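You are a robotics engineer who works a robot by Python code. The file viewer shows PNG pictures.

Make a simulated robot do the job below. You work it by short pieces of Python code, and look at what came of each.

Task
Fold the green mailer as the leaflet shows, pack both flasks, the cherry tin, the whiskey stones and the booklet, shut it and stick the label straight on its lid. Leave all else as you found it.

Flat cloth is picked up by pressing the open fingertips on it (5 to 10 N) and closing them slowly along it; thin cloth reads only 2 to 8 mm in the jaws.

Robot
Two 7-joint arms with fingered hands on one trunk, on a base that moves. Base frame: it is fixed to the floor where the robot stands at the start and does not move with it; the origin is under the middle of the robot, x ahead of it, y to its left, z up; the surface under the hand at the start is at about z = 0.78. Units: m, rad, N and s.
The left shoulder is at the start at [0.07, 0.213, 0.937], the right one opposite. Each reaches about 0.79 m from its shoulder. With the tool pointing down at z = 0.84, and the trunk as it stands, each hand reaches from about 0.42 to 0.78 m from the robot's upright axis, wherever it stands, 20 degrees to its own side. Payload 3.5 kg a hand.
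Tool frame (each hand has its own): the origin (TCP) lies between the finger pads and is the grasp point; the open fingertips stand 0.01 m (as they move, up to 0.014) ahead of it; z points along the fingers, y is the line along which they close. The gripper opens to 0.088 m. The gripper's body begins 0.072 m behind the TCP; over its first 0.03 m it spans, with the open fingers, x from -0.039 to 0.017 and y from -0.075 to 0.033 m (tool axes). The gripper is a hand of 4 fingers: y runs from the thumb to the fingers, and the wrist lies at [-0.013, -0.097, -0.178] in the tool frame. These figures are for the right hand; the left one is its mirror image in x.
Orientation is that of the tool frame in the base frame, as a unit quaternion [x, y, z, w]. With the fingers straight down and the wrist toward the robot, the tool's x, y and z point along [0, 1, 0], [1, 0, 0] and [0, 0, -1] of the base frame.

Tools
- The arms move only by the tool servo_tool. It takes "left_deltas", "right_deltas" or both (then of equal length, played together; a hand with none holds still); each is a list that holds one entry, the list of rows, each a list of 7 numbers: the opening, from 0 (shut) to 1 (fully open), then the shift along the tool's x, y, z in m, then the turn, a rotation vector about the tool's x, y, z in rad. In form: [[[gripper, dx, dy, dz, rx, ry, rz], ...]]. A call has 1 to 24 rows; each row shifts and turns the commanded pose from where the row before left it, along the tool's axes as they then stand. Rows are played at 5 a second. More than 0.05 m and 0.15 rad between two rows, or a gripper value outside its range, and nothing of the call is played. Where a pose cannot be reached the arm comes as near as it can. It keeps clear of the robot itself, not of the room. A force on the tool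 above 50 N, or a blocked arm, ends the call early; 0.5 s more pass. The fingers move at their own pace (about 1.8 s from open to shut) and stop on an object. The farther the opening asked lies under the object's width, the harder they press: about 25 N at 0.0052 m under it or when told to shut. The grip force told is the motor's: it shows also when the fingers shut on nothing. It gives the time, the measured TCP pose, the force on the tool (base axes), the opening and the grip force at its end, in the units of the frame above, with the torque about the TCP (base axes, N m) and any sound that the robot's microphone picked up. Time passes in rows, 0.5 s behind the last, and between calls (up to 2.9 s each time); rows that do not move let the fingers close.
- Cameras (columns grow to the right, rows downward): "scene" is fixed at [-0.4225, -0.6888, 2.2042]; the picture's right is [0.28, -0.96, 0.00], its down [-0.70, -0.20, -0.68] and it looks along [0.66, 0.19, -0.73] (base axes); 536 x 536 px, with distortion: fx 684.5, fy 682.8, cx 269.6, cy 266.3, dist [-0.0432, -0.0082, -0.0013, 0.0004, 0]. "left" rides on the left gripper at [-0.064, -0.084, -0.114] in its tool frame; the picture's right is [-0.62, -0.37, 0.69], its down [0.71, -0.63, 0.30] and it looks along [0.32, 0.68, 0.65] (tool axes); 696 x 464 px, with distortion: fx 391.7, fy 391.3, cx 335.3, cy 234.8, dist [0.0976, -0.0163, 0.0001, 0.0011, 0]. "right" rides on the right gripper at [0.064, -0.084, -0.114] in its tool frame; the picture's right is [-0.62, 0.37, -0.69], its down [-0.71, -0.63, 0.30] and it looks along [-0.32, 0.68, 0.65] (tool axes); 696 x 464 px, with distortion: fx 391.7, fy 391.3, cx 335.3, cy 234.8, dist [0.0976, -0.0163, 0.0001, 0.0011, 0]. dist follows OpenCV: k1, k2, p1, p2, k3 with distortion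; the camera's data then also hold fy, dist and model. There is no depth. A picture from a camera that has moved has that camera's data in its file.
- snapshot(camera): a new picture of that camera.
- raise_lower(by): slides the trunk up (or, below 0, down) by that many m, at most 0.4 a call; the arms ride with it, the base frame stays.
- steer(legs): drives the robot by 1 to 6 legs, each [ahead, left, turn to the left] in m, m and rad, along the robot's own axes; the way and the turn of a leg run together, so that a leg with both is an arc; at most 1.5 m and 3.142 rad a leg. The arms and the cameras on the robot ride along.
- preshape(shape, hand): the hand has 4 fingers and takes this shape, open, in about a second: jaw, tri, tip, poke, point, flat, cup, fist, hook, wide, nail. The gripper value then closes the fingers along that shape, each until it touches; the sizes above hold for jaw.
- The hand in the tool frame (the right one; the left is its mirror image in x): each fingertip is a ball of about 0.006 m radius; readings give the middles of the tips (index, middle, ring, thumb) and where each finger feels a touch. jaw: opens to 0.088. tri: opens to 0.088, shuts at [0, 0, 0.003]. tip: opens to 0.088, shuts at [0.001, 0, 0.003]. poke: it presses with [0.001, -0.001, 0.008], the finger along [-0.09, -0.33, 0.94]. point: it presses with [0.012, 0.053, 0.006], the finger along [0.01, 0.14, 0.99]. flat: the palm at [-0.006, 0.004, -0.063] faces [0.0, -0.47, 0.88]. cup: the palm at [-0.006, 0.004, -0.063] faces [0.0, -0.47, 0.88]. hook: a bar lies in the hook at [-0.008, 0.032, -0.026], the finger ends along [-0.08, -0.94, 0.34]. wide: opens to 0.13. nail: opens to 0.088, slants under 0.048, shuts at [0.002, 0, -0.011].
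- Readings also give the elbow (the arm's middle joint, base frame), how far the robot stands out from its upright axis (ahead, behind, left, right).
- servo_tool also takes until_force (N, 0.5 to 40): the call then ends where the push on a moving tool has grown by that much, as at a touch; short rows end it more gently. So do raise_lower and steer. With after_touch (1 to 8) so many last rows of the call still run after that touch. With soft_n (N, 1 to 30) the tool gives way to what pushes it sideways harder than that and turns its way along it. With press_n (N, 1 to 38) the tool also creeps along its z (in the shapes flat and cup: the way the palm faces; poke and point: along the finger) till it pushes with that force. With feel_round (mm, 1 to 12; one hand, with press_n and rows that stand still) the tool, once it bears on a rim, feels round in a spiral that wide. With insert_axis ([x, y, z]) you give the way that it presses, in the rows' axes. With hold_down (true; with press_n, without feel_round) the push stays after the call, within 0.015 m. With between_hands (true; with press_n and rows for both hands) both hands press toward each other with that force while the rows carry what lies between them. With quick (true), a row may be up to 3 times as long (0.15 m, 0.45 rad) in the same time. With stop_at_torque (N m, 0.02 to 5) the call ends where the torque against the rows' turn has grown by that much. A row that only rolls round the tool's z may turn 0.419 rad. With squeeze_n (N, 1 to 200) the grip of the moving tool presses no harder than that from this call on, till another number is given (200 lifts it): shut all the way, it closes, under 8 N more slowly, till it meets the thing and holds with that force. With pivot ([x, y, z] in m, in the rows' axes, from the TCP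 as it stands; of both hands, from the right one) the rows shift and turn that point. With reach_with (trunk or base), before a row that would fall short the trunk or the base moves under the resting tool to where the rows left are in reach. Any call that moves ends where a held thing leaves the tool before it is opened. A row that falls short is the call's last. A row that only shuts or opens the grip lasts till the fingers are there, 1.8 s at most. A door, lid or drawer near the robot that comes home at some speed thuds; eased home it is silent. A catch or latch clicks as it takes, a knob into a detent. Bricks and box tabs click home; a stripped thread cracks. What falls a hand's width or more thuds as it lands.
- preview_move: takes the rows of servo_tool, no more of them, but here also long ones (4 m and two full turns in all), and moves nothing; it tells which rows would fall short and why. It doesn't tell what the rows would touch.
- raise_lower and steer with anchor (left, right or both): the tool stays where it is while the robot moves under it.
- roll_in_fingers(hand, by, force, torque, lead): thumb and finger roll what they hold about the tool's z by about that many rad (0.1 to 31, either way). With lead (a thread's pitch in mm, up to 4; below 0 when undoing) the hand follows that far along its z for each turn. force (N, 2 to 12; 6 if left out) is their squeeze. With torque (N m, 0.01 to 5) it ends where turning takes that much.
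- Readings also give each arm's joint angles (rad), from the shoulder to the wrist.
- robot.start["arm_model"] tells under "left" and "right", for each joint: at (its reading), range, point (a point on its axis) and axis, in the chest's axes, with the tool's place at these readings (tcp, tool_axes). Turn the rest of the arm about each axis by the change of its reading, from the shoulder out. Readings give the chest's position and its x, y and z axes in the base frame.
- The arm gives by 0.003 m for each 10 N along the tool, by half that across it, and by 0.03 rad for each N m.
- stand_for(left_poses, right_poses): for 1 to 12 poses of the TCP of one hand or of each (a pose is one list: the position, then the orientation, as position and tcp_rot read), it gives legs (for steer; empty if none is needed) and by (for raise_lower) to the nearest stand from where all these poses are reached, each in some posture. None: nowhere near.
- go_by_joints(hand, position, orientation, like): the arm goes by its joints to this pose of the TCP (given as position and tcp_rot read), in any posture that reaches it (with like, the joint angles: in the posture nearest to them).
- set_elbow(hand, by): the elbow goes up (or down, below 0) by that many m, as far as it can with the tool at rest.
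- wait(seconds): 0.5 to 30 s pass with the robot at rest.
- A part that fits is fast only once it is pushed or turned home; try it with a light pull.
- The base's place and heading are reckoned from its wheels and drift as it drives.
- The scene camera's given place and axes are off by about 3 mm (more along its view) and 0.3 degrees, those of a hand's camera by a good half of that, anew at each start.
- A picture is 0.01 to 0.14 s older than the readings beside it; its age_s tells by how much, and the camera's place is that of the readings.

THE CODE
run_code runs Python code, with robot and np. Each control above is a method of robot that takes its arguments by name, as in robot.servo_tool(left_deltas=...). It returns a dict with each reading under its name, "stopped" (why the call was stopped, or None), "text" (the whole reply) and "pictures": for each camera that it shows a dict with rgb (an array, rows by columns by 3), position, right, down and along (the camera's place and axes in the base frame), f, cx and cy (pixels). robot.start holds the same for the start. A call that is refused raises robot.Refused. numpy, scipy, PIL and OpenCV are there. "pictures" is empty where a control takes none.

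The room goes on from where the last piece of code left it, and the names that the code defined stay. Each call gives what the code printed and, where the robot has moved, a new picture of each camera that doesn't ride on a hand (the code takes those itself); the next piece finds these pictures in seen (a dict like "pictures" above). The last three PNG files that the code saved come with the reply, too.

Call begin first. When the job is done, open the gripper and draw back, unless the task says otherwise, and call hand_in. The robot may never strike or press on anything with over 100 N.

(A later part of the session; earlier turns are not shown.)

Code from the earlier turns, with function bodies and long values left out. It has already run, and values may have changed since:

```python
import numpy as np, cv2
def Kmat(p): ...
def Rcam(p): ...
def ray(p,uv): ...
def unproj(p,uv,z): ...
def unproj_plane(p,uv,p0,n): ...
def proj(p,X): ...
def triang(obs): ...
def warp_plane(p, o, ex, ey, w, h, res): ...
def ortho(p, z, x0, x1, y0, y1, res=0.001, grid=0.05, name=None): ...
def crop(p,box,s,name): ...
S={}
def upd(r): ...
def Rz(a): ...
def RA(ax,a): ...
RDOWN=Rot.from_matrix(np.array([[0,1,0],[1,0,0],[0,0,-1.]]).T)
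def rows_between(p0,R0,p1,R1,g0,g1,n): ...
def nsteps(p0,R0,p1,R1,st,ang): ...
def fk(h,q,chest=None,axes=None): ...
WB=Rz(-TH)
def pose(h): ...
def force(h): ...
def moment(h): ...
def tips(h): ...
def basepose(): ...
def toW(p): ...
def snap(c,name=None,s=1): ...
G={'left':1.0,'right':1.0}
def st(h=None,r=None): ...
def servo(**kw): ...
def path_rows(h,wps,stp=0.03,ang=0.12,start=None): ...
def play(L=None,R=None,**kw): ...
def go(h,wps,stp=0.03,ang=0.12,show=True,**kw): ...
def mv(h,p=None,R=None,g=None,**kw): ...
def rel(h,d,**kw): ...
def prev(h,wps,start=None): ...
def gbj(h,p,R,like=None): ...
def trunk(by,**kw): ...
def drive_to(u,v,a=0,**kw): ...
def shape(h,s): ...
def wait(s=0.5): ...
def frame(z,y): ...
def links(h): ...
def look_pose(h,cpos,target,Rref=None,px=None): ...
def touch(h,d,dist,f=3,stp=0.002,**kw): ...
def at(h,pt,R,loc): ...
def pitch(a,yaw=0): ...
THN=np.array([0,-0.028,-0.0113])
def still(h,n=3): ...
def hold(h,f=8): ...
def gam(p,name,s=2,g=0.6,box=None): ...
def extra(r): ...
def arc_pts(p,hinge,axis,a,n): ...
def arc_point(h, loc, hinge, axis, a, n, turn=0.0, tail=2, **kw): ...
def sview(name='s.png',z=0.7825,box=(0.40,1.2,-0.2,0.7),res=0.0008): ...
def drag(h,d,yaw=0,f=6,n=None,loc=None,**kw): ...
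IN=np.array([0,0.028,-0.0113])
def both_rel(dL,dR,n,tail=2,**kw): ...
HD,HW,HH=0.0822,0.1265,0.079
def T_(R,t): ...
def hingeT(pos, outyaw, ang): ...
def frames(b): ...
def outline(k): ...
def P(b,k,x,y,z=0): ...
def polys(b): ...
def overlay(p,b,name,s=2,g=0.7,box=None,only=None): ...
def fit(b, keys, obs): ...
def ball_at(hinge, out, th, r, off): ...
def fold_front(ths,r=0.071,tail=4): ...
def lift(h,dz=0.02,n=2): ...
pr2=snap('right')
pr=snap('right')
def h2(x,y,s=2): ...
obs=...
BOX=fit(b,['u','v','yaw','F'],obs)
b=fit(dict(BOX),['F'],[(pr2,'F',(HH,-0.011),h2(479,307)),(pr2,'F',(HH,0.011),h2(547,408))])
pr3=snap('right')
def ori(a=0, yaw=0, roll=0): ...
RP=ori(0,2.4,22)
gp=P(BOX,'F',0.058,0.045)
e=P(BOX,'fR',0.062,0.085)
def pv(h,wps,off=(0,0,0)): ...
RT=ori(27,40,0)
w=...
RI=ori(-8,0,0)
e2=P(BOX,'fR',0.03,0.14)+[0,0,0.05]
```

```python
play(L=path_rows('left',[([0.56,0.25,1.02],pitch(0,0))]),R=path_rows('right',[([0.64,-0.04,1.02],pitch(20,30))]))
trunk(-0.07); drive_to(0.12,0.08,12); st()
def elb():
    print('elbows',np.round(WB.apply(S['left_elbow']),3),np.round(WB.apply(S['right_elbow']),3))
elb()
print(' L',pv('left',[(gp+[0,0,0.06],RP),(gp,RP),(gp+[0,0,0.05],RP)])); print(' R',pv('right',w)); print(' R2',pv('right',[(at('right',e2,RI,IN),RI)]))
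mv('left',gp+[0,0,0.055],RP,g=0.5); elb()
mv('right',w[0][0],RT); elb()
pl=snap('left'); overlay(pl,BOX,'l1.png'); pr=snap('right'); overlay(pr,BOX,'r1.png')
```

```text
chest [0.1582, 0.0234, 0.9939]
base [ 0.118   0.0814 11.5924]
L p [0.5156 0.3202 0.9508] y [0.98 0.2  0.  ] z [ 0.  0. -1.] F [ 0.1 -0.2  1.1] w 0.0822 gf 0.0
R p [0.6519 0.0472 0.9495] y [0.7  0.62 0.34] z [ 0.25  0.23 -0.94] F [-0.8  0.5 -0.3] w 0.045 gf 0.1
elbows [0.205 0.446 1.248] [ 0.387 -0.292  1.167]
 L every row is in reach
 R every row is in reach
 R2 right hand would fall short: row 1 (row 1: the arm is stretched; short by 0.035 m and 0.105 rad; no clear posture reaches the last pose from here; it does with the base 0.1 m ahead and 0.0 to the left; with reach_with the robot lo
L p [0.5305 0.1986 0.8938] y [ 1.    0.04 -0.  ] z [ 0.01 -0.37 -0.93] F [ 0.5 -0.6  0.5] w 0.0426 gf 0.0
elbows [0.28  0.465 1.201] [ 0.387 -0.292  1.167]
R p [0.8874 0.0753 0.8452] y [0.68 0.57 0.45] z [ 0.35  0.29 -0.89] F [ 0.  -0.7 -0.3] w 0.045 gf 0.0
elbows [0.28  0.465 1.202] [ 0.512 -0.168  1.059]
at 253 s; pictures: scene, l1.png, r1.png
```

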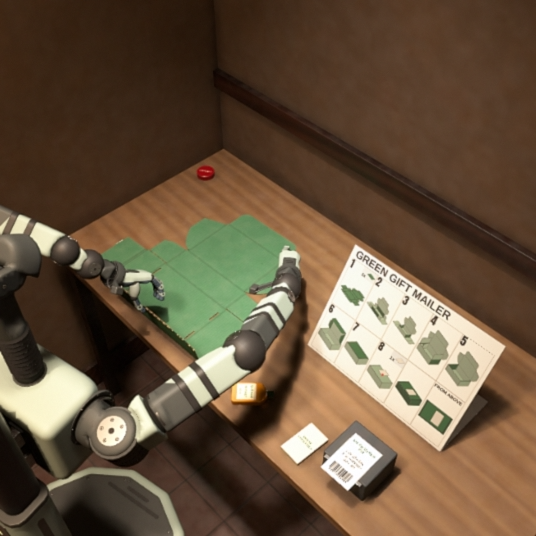

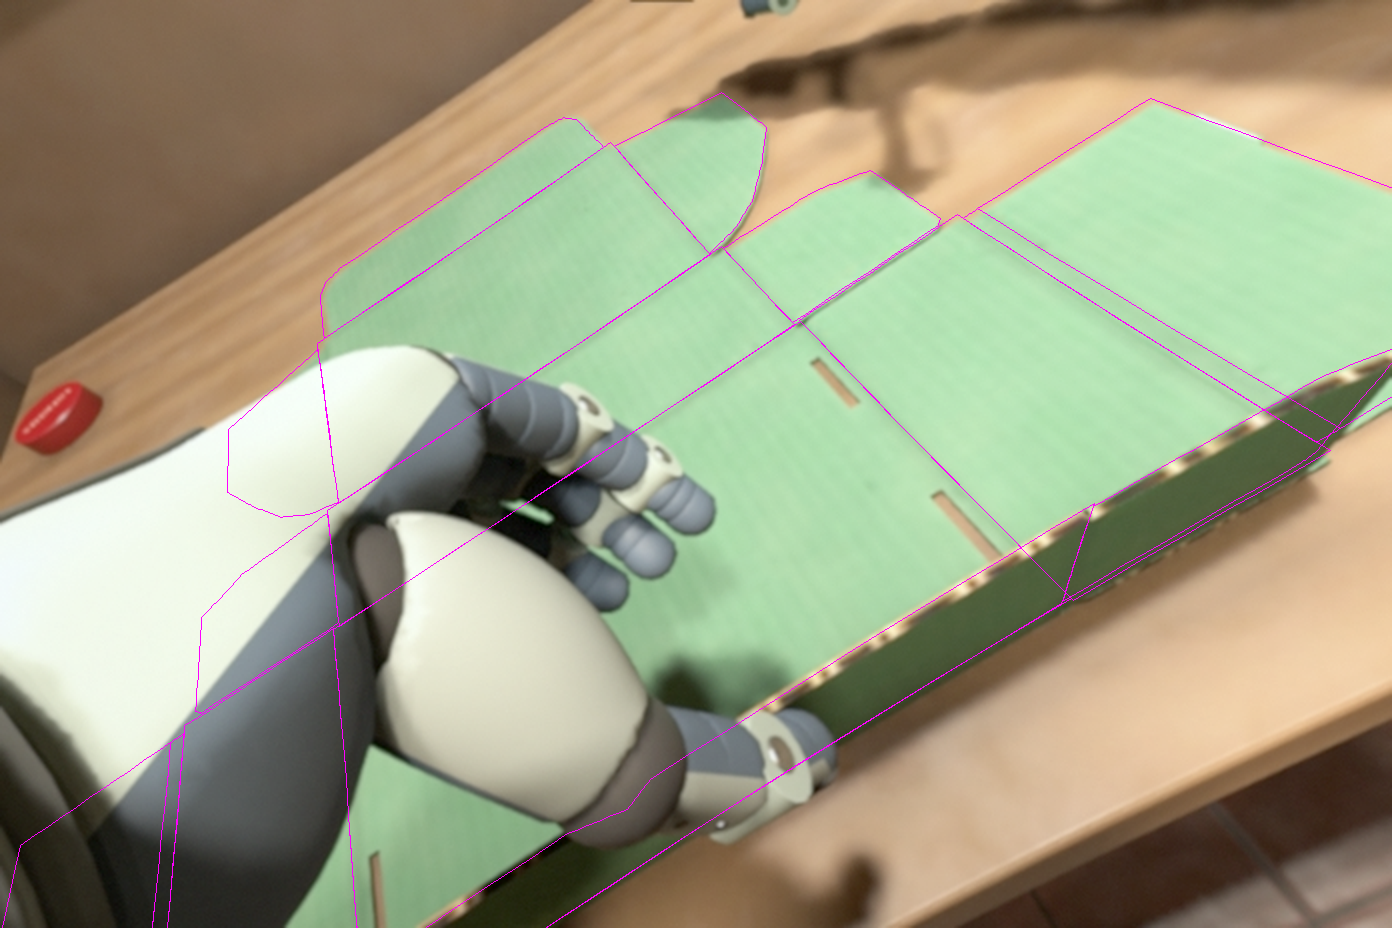

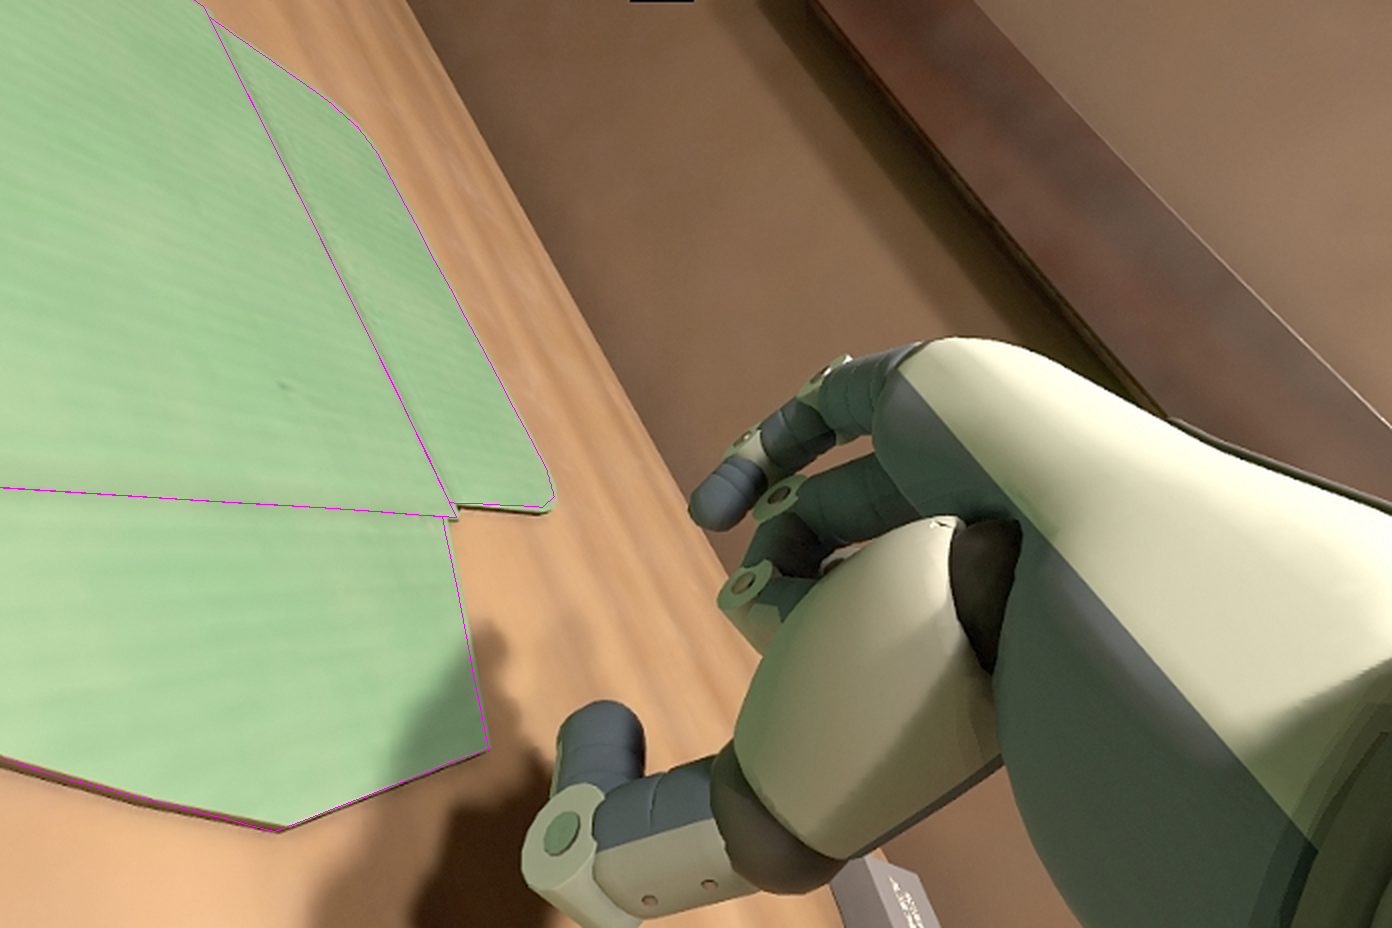

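```python
def grip(h,g,n=3,**kw):
    G[h]=g; r=servo(**{h+'_deltas':[still(h,n)]},**kw); st(h); return r
mv('left',gp,RP,stp=0.015); mv('left',gp,RP)
grip('left',0.0,squeeze_n=15); print(S['left_fingertips'])
pG,RG=pose('left')
Rl=RA([-1,0,0],6)*RG
go('left',[(pG+[0,0,0.04],Rl,None,8)]); wait(1)
pr=snap('right'); pl=snap('left')
b=dict(BOX,z=0.782+0.025,roll=-6,tilt=-4)
overlay(pr,b,'r1.png'); overlay(pl,b,'l1.png')
```

```text
L p [0.5287 0.1984 0.8355] y [1.   0.04 0.  ] z [ 0.02 -0.38 -0.93] F [-0.3  0.4  0.1] w 0.0439 gf 0.1
L p [0.5304 0.1987 0.8412] y [1.   0.04 0.  ] z [ 0.02 -0.38 -0.93] F [-0.6 -0.4  0.4] w 0.0439 gf 0.0
   L mF [0.07 0.   0.22] | L touch I[0.53  0.195 0.839] M[0.53  0.206 0.834] R[0.531 0.219 0.832] T[0.526 0.197 0.84 ] | R mF [-0.04 -0.09  0.03]
L p [0.5305 0.1985 0.8411] y [1.   0.04 0.01] z [ 0.02 -0.38 -0.93] F [0.4 0.5 0.6] w 0.0011 gf 14.9
[[-0.0039, 0.0031, 0.0024], [0.0078, 0.0035, 0.0032], [0.0235, 0.0043, 0.0009], [-0.0002, -0.008, 0.0017]]
   L touch I[0.529 0.195 0.881] M[0.529 0.207 0.871] R[0.528 0.219 0.869] T[0.526 0.199 0.879]
L p [0.5295 0.1997 0.8806] y [ 1.    0.04 -0.  ] z [ 0.02 -0.47 -0.88] F [ 0.5  0.2 -0.5] w 0.0 gf 14.9
   L mF [ 0.12  0.05 -0.47] | L touch I[0.529 0.196 0.879] M[0.53  0.208 0.872] R[0.528 0.22  0.869] T[0.525 0.198 0.879] | R mF [ 0.16 -0.16 -0.17]
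at 261 s; pictures: scene, r1.png, l1.png
```

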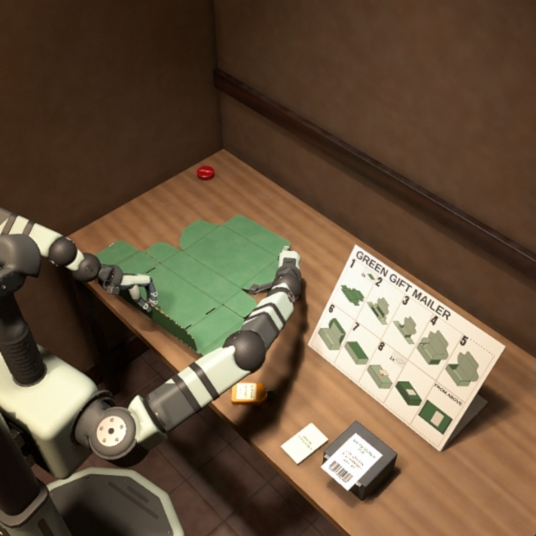

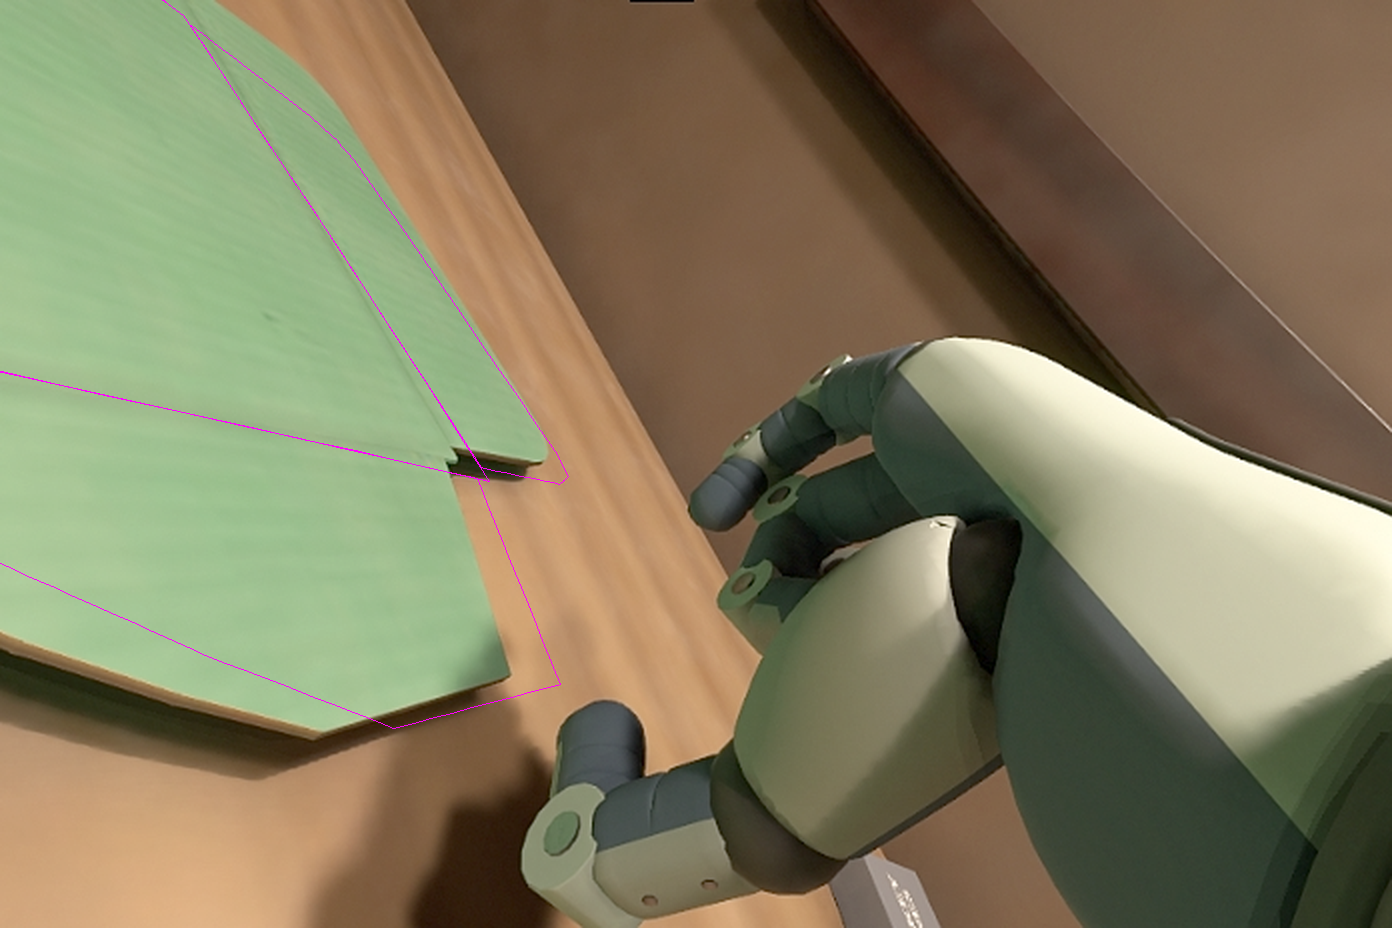

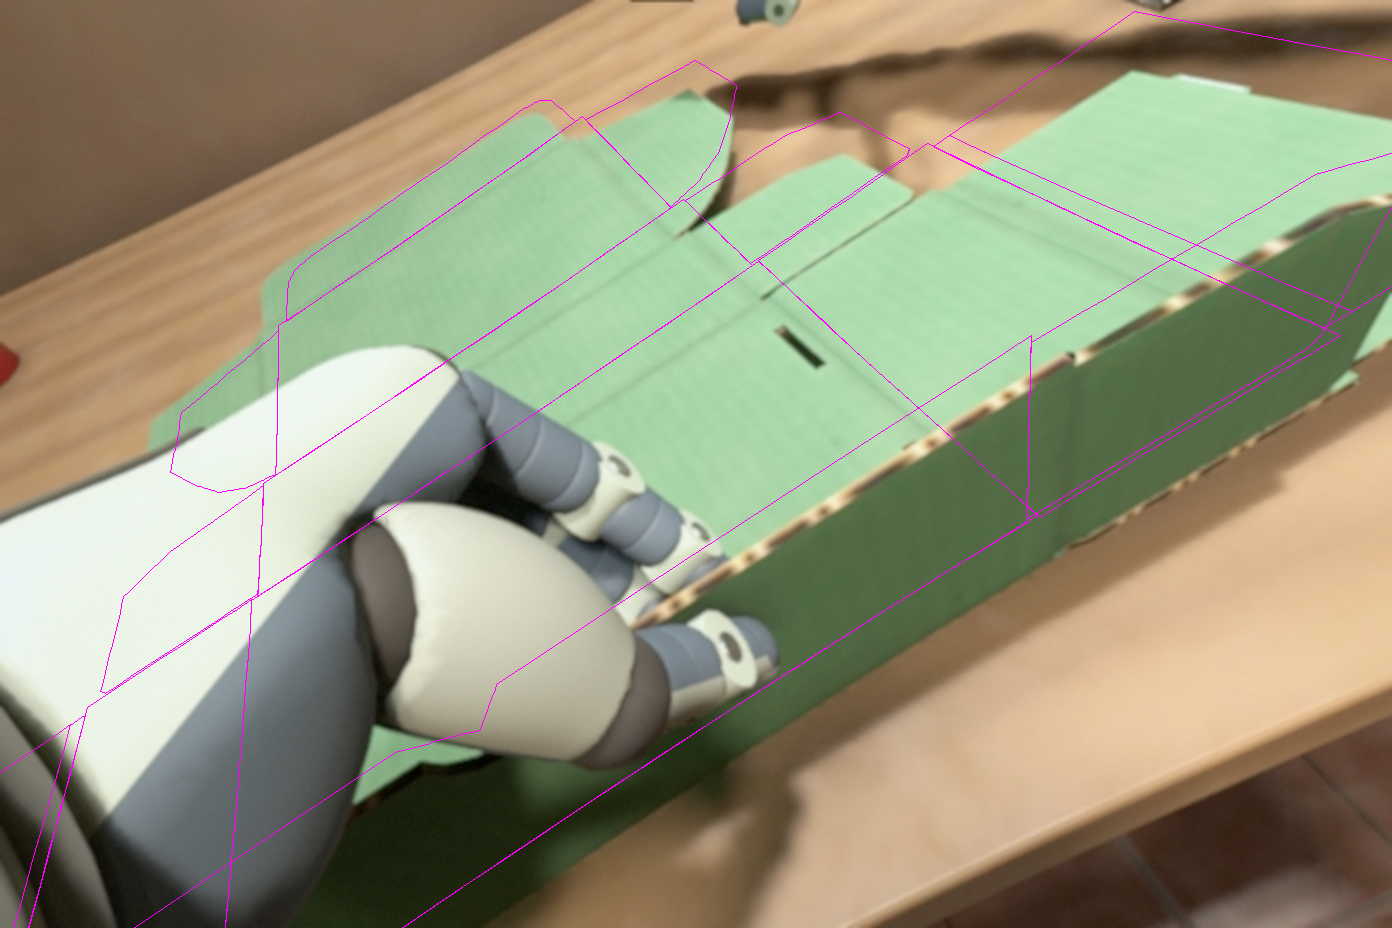

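```python
print(triang([(pr,h2(318,734)),(pl,h2(735,122))]),triang([(pr,h2(509,675)),(pl,h2(689,91))]))
pG2,RG2=pose('left')
go('left',[(pG+[0,0,0.058],RA([-1,0,0],9)*RG,None,5)]); wait(1)
pr=snap('right','r1.png',2); pl=snap('left','l1.png',2)
```

```text
(array([0.8589, 0.079 , 0.7938]), [array([-2.1,  2.7]), array([-0.8, -0.5])]) (array([0.92  , 0.0839, 0.7928]), [array([-1.6,  1.7]), array([-0.7, -0.7])])
   L touch I[0.531 0.195 0.898] M[0.53  0.205 0.891] R[0.53  0.218 0.887] T[0.528 0.198 0.896]
L p [0.5315 0.1989 0.8982] y [ 1.    0.04 -0.  ] z [ 0.02 -0.52 -0.86] F [-0.3 -0.2 -0.2] w 0.0008 gf 14.5
   L mF [ 0.56 -0.59 -0.99] | L touch I[0.531 0.196 0.898] M[0.531 0.205 0.892] R[0.53  0.218 0.886] T[0.529 0.198 0.897] | R mF [0.2  0.09 0.05]
at 263 s; pictures: scene, r1.png, l1.png
```

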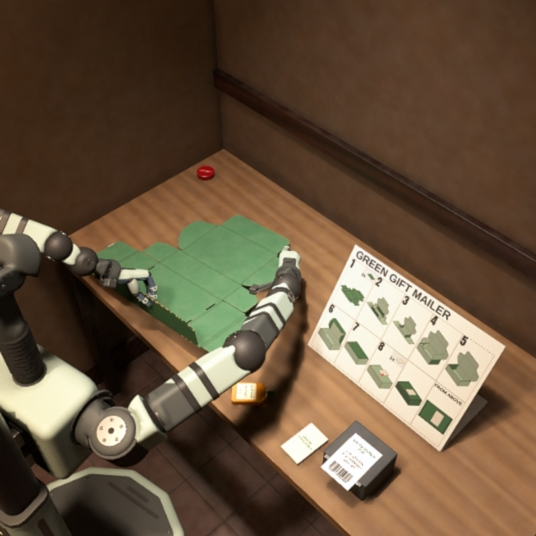

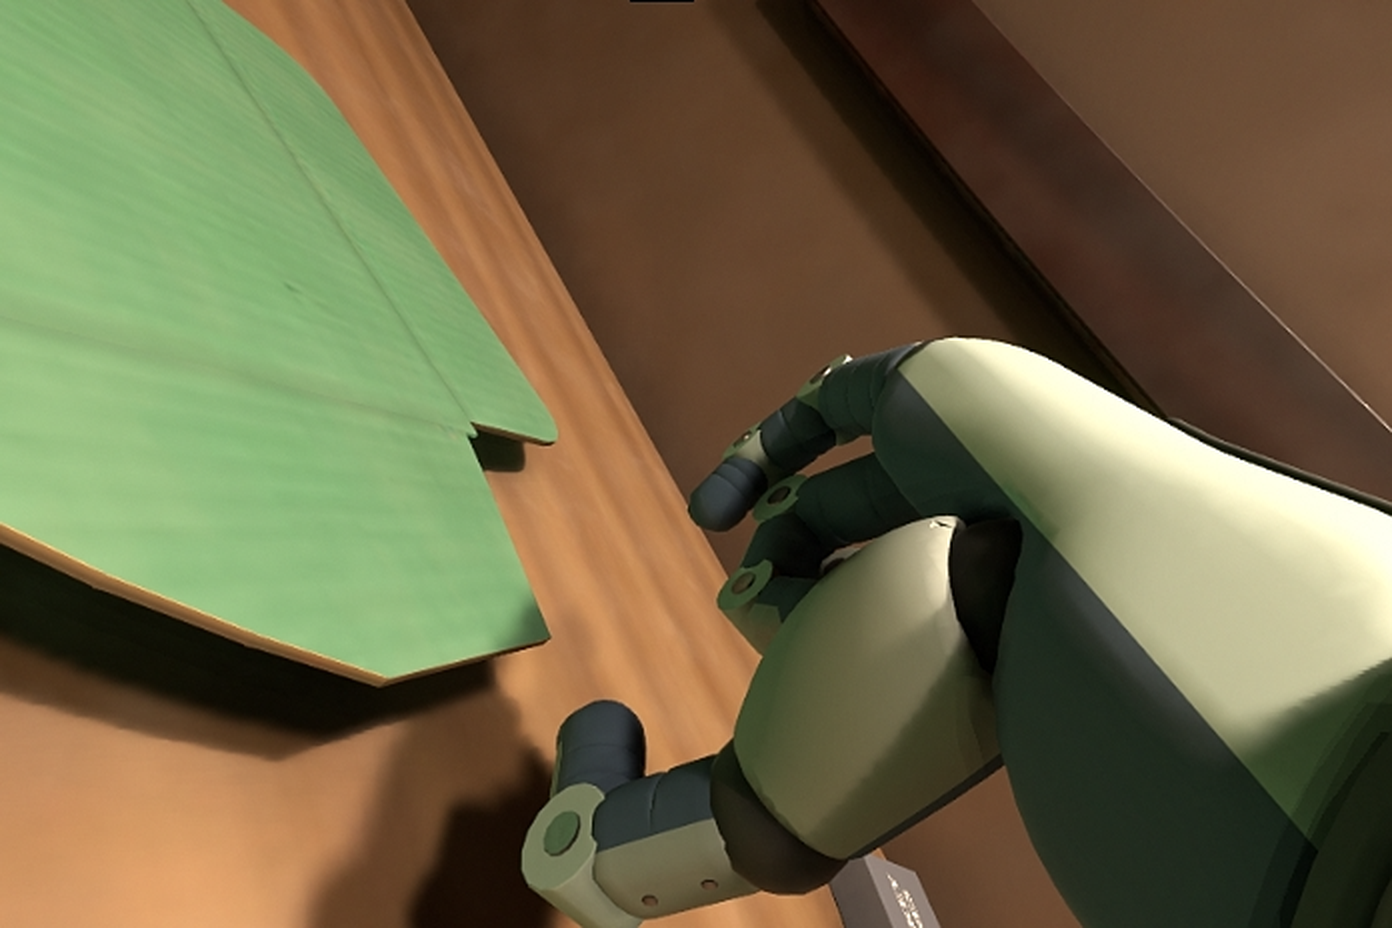

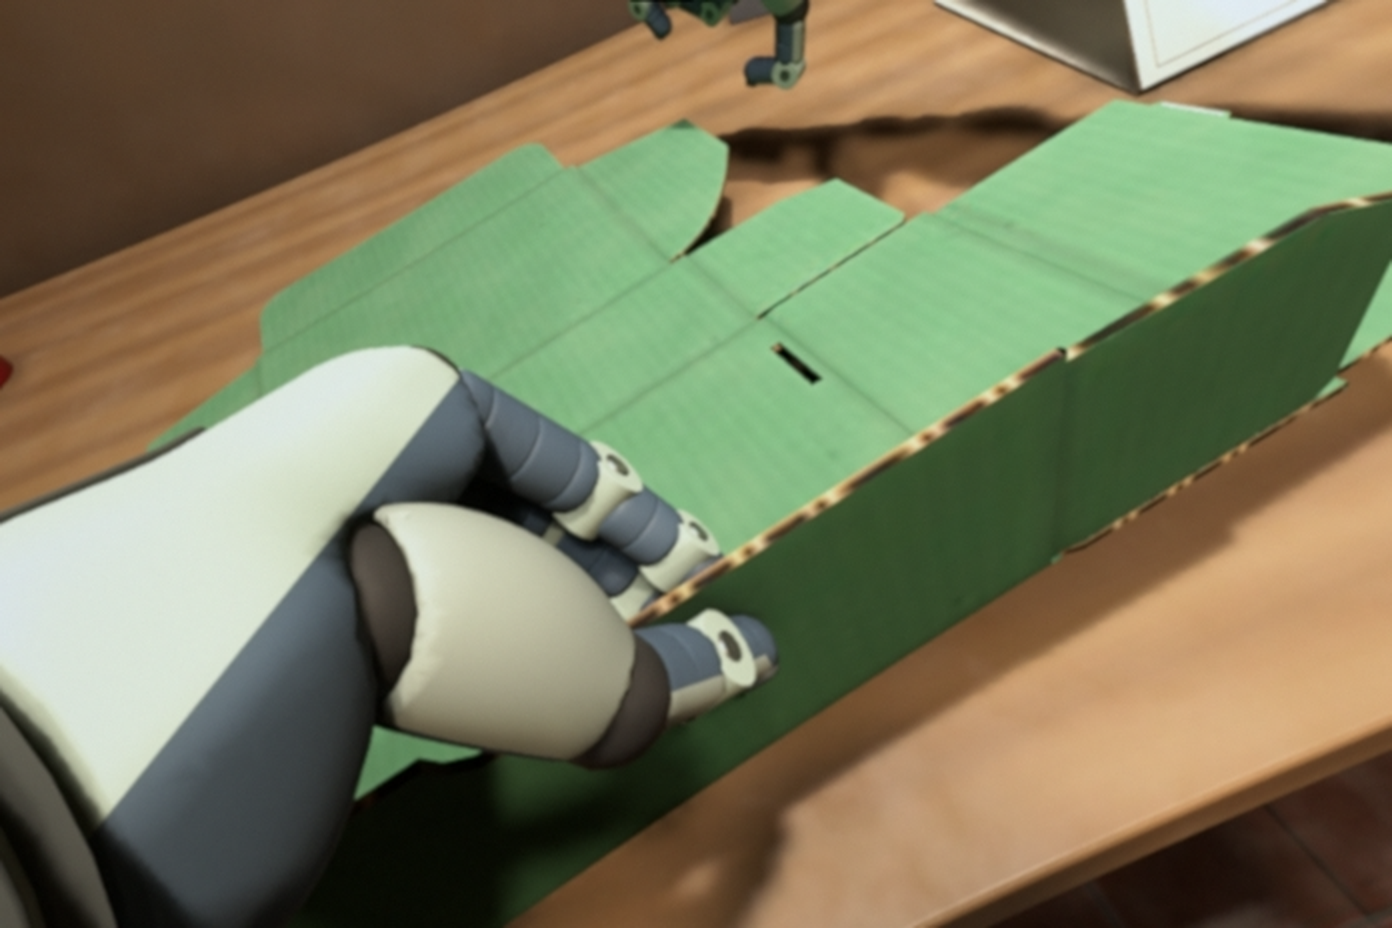

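```python
c1,e1=triang([(pr,h2(383,680)),(pl,h2(728,147))]); c2,e2_=triang([(pr,h2(549,636)),(pl,h2(684,119))]); print(c1,e1,c2,e2_)
RT=ori(32,48,0)
tgt=np.array([c1[0]+0.012,c1[1]+0.008,0.7905])
d=np.array([np.cos(np.radians(48)),np.sin(np.radians(48)),0])
w=[(at('right',tgt-0.035*d+[0,0,0.04],RT,THN),RT),(at('right',tgt-0.035*d+[0,0,0.004],RT,THN),RT)]
print(pv('right',w+[(at('right',tgt,RT,THN),RT)]), w[1][0]+RT.apply([-0.013,-0.097,-0.178]))
go('right',w,stp=0.015); print(tips('right')[3])
mv('right',at('right',tgt-0.035*d,RT,THN),RT); print(tips('right')[3])
pr=snap('right','r1.png',2); pl=snap('left'); gam(pl,'l1.png',s=4,g=0.8,box=(250,0,500,150))
```

```text
[0.8604 0.0814 0.8105] [array([-0.1,  0.1]), array([-0., -0.])] [0.9209 0.0871 0.8077] [array([-1.1,  0.9]), array([-0.3, -0.5])]
every row is in reach [ 0.7604 -0.0545  0.8993]
   L touch I[0.531 0.196 0.898] M[0.531 0.205 0.891] R[0.53  0.219 0.886] T[0.528 0.197 0.896]
R p [0.8686 0.0871 0.7977] y [0.57 0.63 0.53] z [ 0.36  0.4  -0.85] F [0.1 0.4 0.4] w 0.045 gf 0.1
[0.847  0.0647 0.7921]
   L touch I[0.532 0.195 0.898] M[0.532 0.204 0.892] R[0.53  0.218 0.887] T[0.529 0.197 0.896] | R touch T[0.837 0.048 0.779]
R p [0.869  0.0849 0.7963] y [0.57 0.63 0.53] z [ 0.35  0.4  -0.85] F [0.  0.6 0.3] w 0.045 gf 0.0
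[0.8474 0.0625 0.791 ]
at 265 s; pictures: scene, r1.png, l1.png
```

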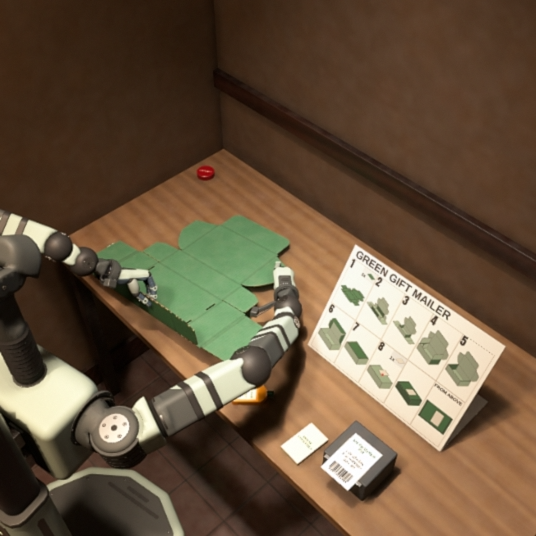

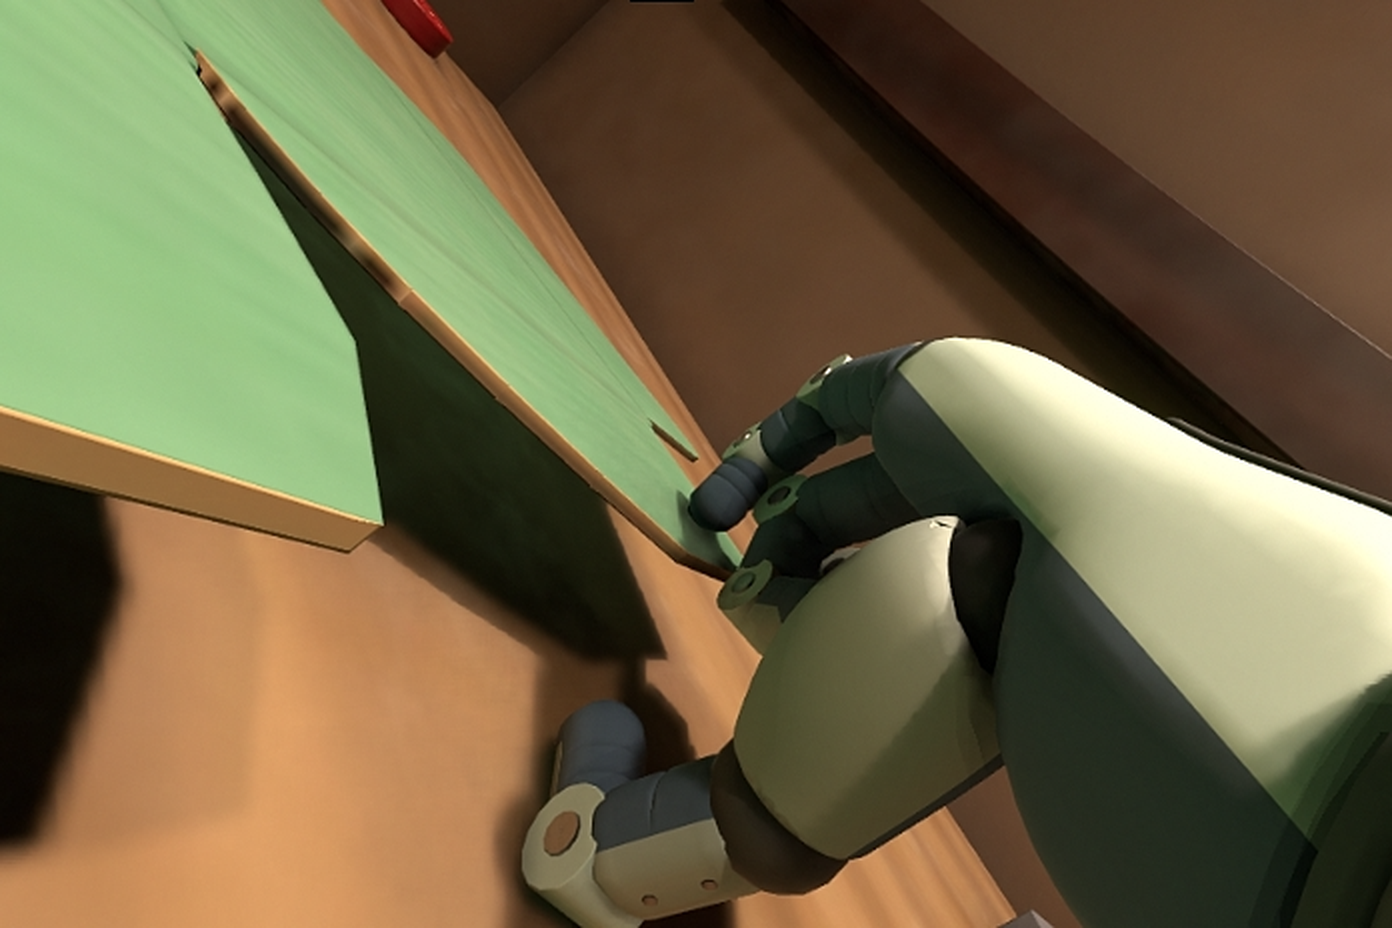

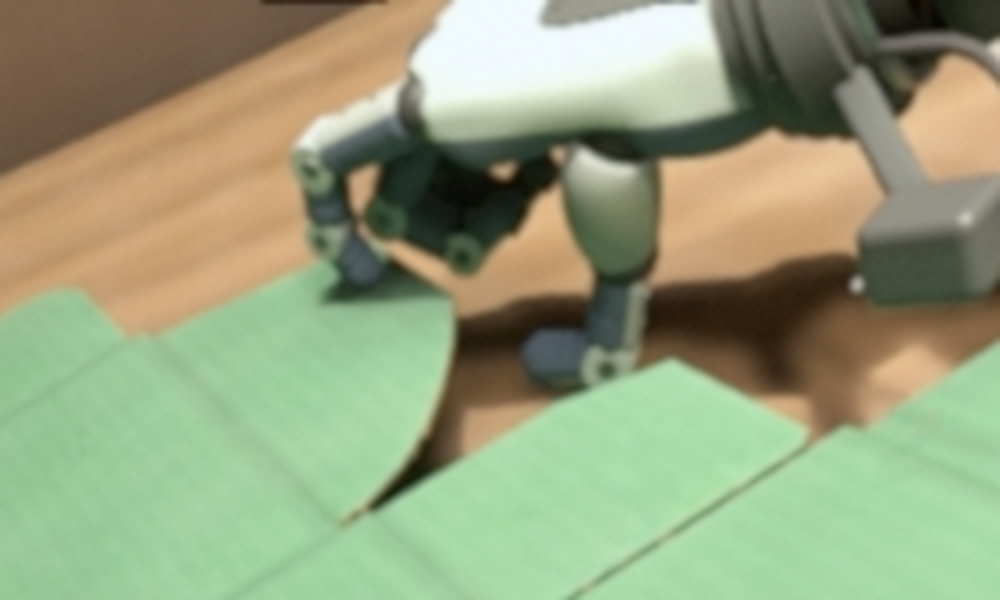

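```python
go('left',[(pG+[0,0,0.051],RA([-1,0,0],7.8)*RG,None,3)])
mv('right',at('right',tgt+[0,0,0.002],RT,THN),RT,stp=0.005); print(tips('right'))
pr=snap('right','r1.png',1.5); pl=snap('left'); gam(pl,'l1.png',s=4,g=0.8,box=(250,0,500,150))
```

```text
L touch I[0.528 0.195 0.894] M[0.529 0.204 0.887] R[0.526 0.219 0.883] T[0.526 0.198 0.892] | R touch T[0.838 0.048 0.781]
L p [0.5283 0.1991 0.894 ] y [1.   0.04 0.  ] z [ 0.02 -0.5  -0.86] F [-0.7  0.3 -0.7] w 0.002 gf 14.9
   L touch I[0.528 0.196 0.893] M[0.528 0.205 0.887] R[0.527 0.219 0.882] T[0.525 0.198 0.892]
R p [0.8894 0.1104 0.7988] y [0.56 0.63 0.53] z [ 0.36  0.39 -0.85] F [0.1 1.1 0.3] w 0.0445 gf 0.0
[[0.9016 0.1233 0.8232]
 [0.8793 0.0874 0.8308]
 [0.8852 0.0744 0.8347]
 [0.8686 0.088  0.7929]]
at 268 s; pictures: scene, r1.png, l1.png
```

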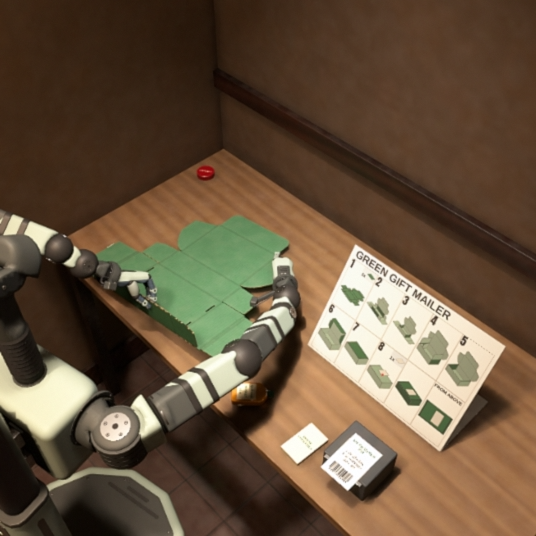

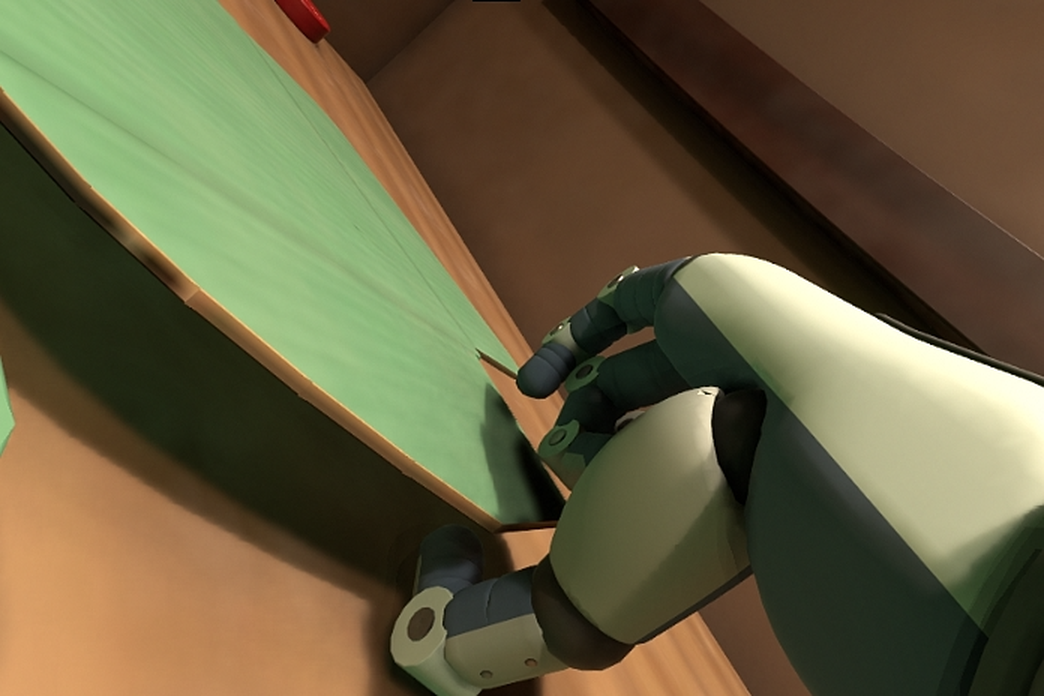

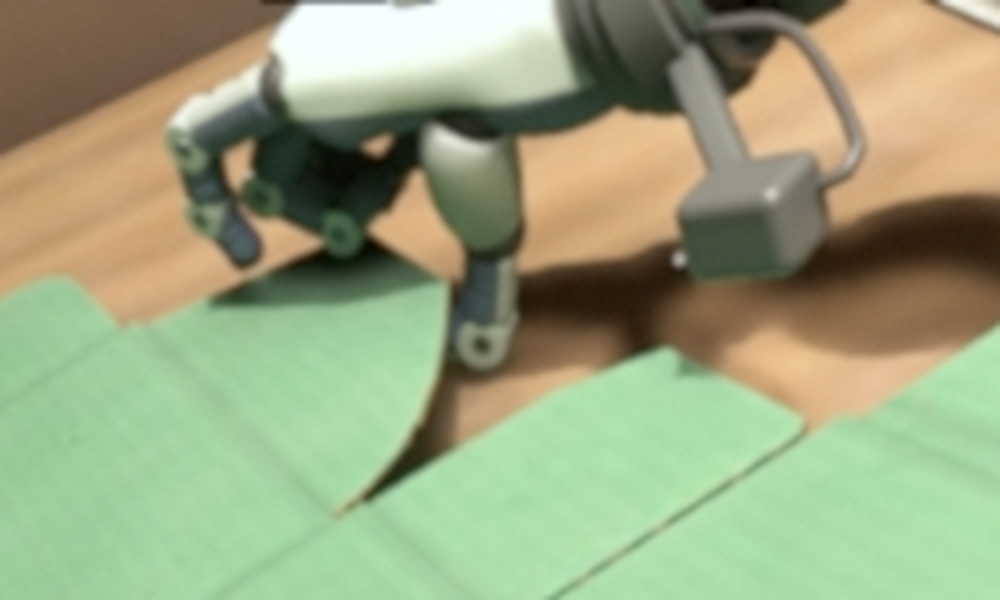

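```python
go('left',[(pG+[0,0,0.001],RG,None,10)])
grip('left',0.5); rel('left',[0,0.01,0.07])
RLh=ori(0,-60,0)
print(pv('left',[([0.655,0.29,0.88],RLh),([0.655,0.29,0.793],RLh)]))
mv('left',[0.655,0.28,0.88],RLh,g=0.7); elb()
pl=snap('left'); overlay(pl,dict(BOX,B=4),'l1.png'); pr=snap('right'); overlay(pr,dict(BOX,B=4),'r1.png',s=1.5)
```

```text
L touch I[0.529 0.194 0.842] M[0.528 0.205 0.836] R[0.527 0.219 0.832] T[0.524 0.196 0.841] | R touch T[0.869 0.089 0.799]
L p [0.5289 0.1971 0.8421] y [1.   0.05 0.  ] z [ 0.02 -0.38 -0.93] F [-0.8 -0.6  2.2] w 0.0021 gf 15.5
   L mF [-0.24 -0.22  0.51] | R mF [ 0.21  0.22 -0.66] | R touch T[0.868 0.089 0.798]
L p [0.5307 0.1983 0.8411] y [ 1.    0.05 -0.  ] z [ 0.02 -0.38 -0.93] F [ 0.4 -0.8  0.3] w 0.0431 gf 0.1
   R touch T[0.868 0.089 0.799]
L p [0.5315 0.2069 0.9149] y [1.   0.04 0.  ] z [ 0.02 -0.38 -0.93] F [-0.2 -0.   1.3] w 0.0431 gf 0.0
every row is in reach
   R touch T[0.868 0.089 0.798]
L p [0.6544 0.2794 0.8778] y [ 0.5  -0.87  0.  ] z [ 0. -0. -1.] F [-0.3 -0.1  0.2] w 0.0596 gf 0.1
elbows [0.346 0.45  1.154] [ 0.523 -0.14   0.996]
at 276 s; pictures: scene, l1.png, r1.png
```

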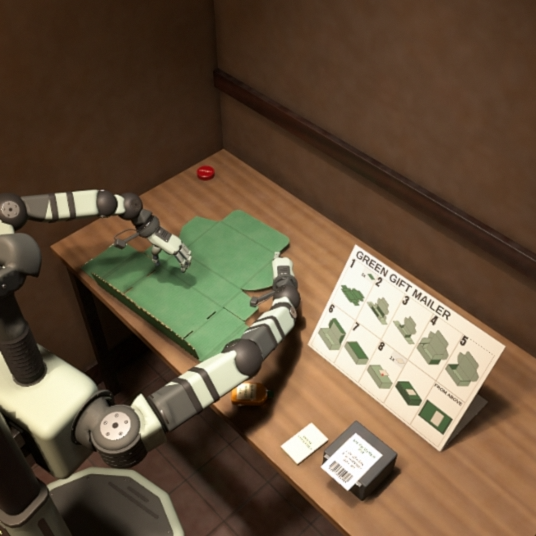

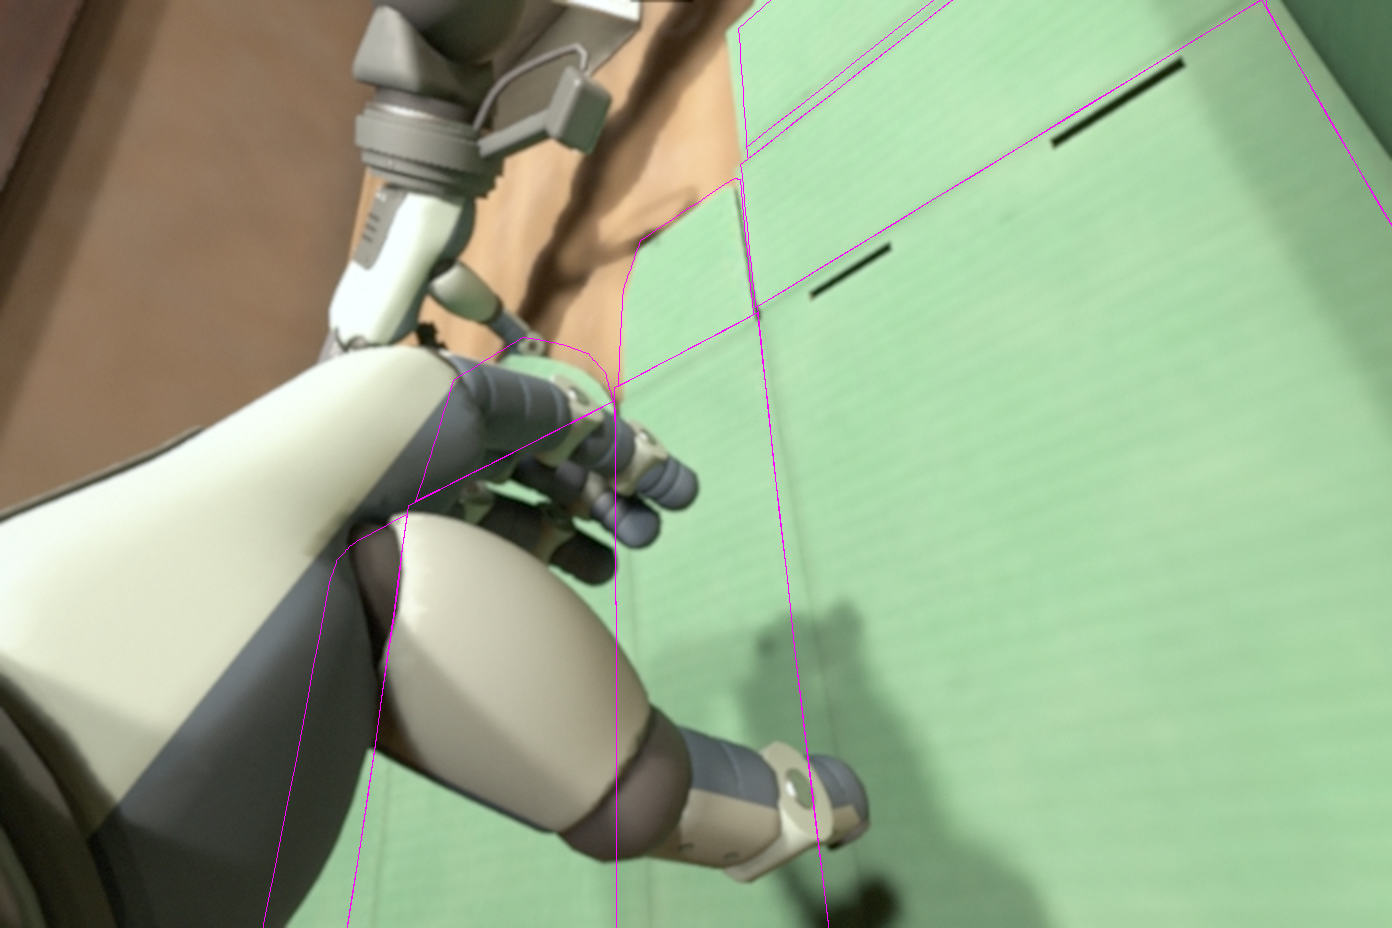

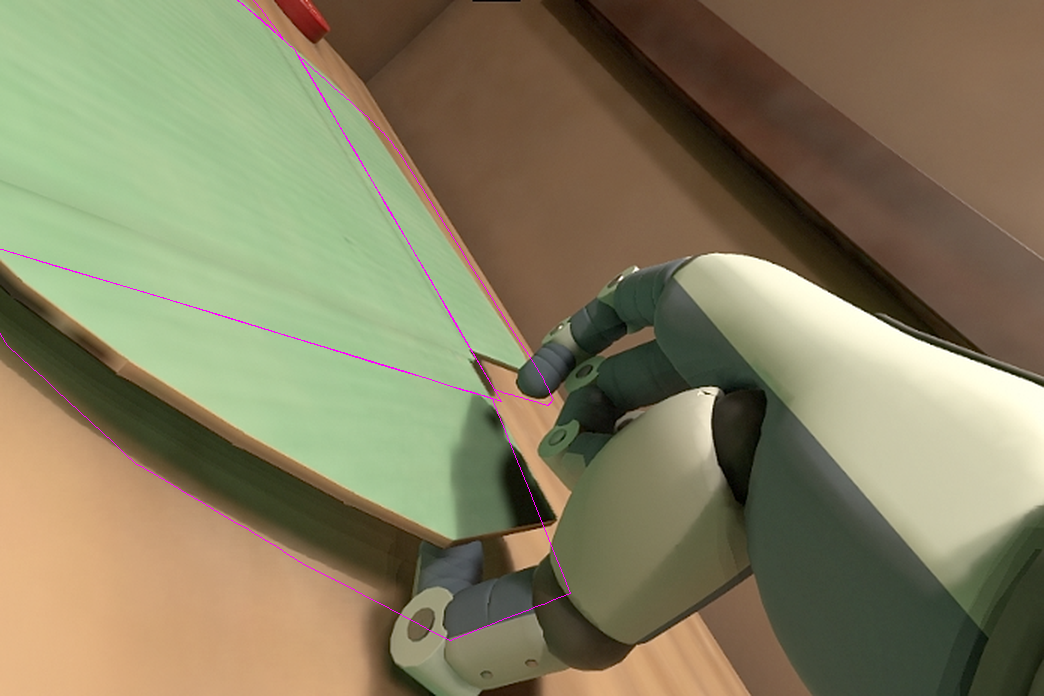

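```python
def fit(b,keys,obs,show=True):
    # obs: (picture, panel, (x,y) or ((x0,y0),(x1,y1)) for a line, pixel)
    from scipy.optimize import least_squares
    sc_=np.array([0.001 if k in('u','v','z') else 1. for k in keys])
    rays=[ray(p,uv)[0] for p,k,xy,uv in obs]
    def res(x):
        c=dict(b); c.update(zip(keys,x*sc_)); F=frames(c); out=[]
        W=lambda k,xy:(F[k]@np.array([xy[0],xy[1],xy[2] if len(xy)>2 else 0,1.]))[:3]
        for (p,k,xy,uv),d in zip(obs,rays):
            if np.ndim(xy[0])==0: out+=list(proj(p,W(k,xy))-np.array(uv))
            else:
                n=np.cross(W(k,xy[0])-p['position'],W(k,xy[1])-p['position']); out.append(p['f']*(n@d)/np.linalg.norm(n))
        return np.array(out)
    r=least_squares(res,np.array([b.get(k,0) for k in keys])/sc_); c=dict(b); c.update(zip(keys,map(float,r.x*sc_)))
    if show: print({k:round(c[k],4) for k in keys},'res',np.round(r.fun,1))
    return c
LB=((HD,-HW),(HD,HW)); LF=((-HD,-HW),(-HD,HW)); LR=((-HD,-HW),(HD,-HW)); LL=((-HD,HW),(HD,HW))
obs=[(pl,'base',(0.060,-0.1175),h2(813,298)),(pl,'base',(0.027,-0.1175),h2(891,248)),(pl,'base',(-0.027,-0.1175),h2(1055,148)),(pl,'base',(-0.060,-0.1175),h2(1184,65)),(pl,'base',LB,h2(858,880)),(pl,'base',LB,h2(790,480))]
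BOX=fit(BOX,['u','v','yaw'],obs)
mv('left',[0.652,0.27,0.803],RLh); touch('left',[0,0,-1],0.02,3,0.0015); hold('left',16)
rel('right',[0.002,0.008,0.001],stp=0.002); print(tips('right')[3], P(BOX,'fR',0.07,0.068))
pr=snap('right'); overlay(pr,dict(BOX,B=4,fR=4),'r1.png',s=1.5)
```

```text
{'u': 0.613, 'v': 0.2476, 'yaw': 4.763} res [ 0.2 -0.2  0.8  0.1 -0.  -0.6 -0.6  0.7 -0.1  0.3]
   R touch T[0.869 0.089 0.8  ]
L p [0.653  0.2704 0.7995] y [ 0.5  -0.86 -0.  ] z [-0.  0. -1.] F [ 0.4 -0.3 -0.4] w 0.0596 gf 0.0
  STOPPED: stopped in row 8 (left hand): the force on the tool changed by as much as was asked; the commanded pose now lies on the 
   L touch M[0.676 0.242 0.783] | R touch T[0.869 0.089 0.799]
L p [0.6522 0.2701 0.7928] y [ 0.5  -0.87  0.  ] z [ 0. -0. -1.] F [-0.3 -0.2  2.3] w 0.0597 gf 0.1
   L mF [-0.85  0.08 13.77] | L touch I[0.665 0.23  0.783] M[0.677 0.243 0.782] T[0.628 0.305 0.783] | R mF [ 0.39 -0.06 -0.71] | R touch T[0.868 0.087 0.798]
L p [0.6525 0.2701 0.7922] y [ 0.5  -0.86  0.01] z [ 0.01 -0.   -1.  ] F [-2.3 -0.4 16.3] w 0.0642 gf 14.0
   L touch I[0.663 0.236 0.783] T[0.633 0.298 0.783] | R touch T[0.872 0.095 0.8  ]
R p [0.8926 0.1164 0.7988] y [0.56 0.63 0.53] z [ 0.36  0.39 -0.85] F [-1.5 -0.6 -1.5] w 0.0445 gf 0.1
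[0.873  0.0946 0.7941] [0.8569 0.0808 0.782 ]
at 283 s; pictures: scene, r1.png
```

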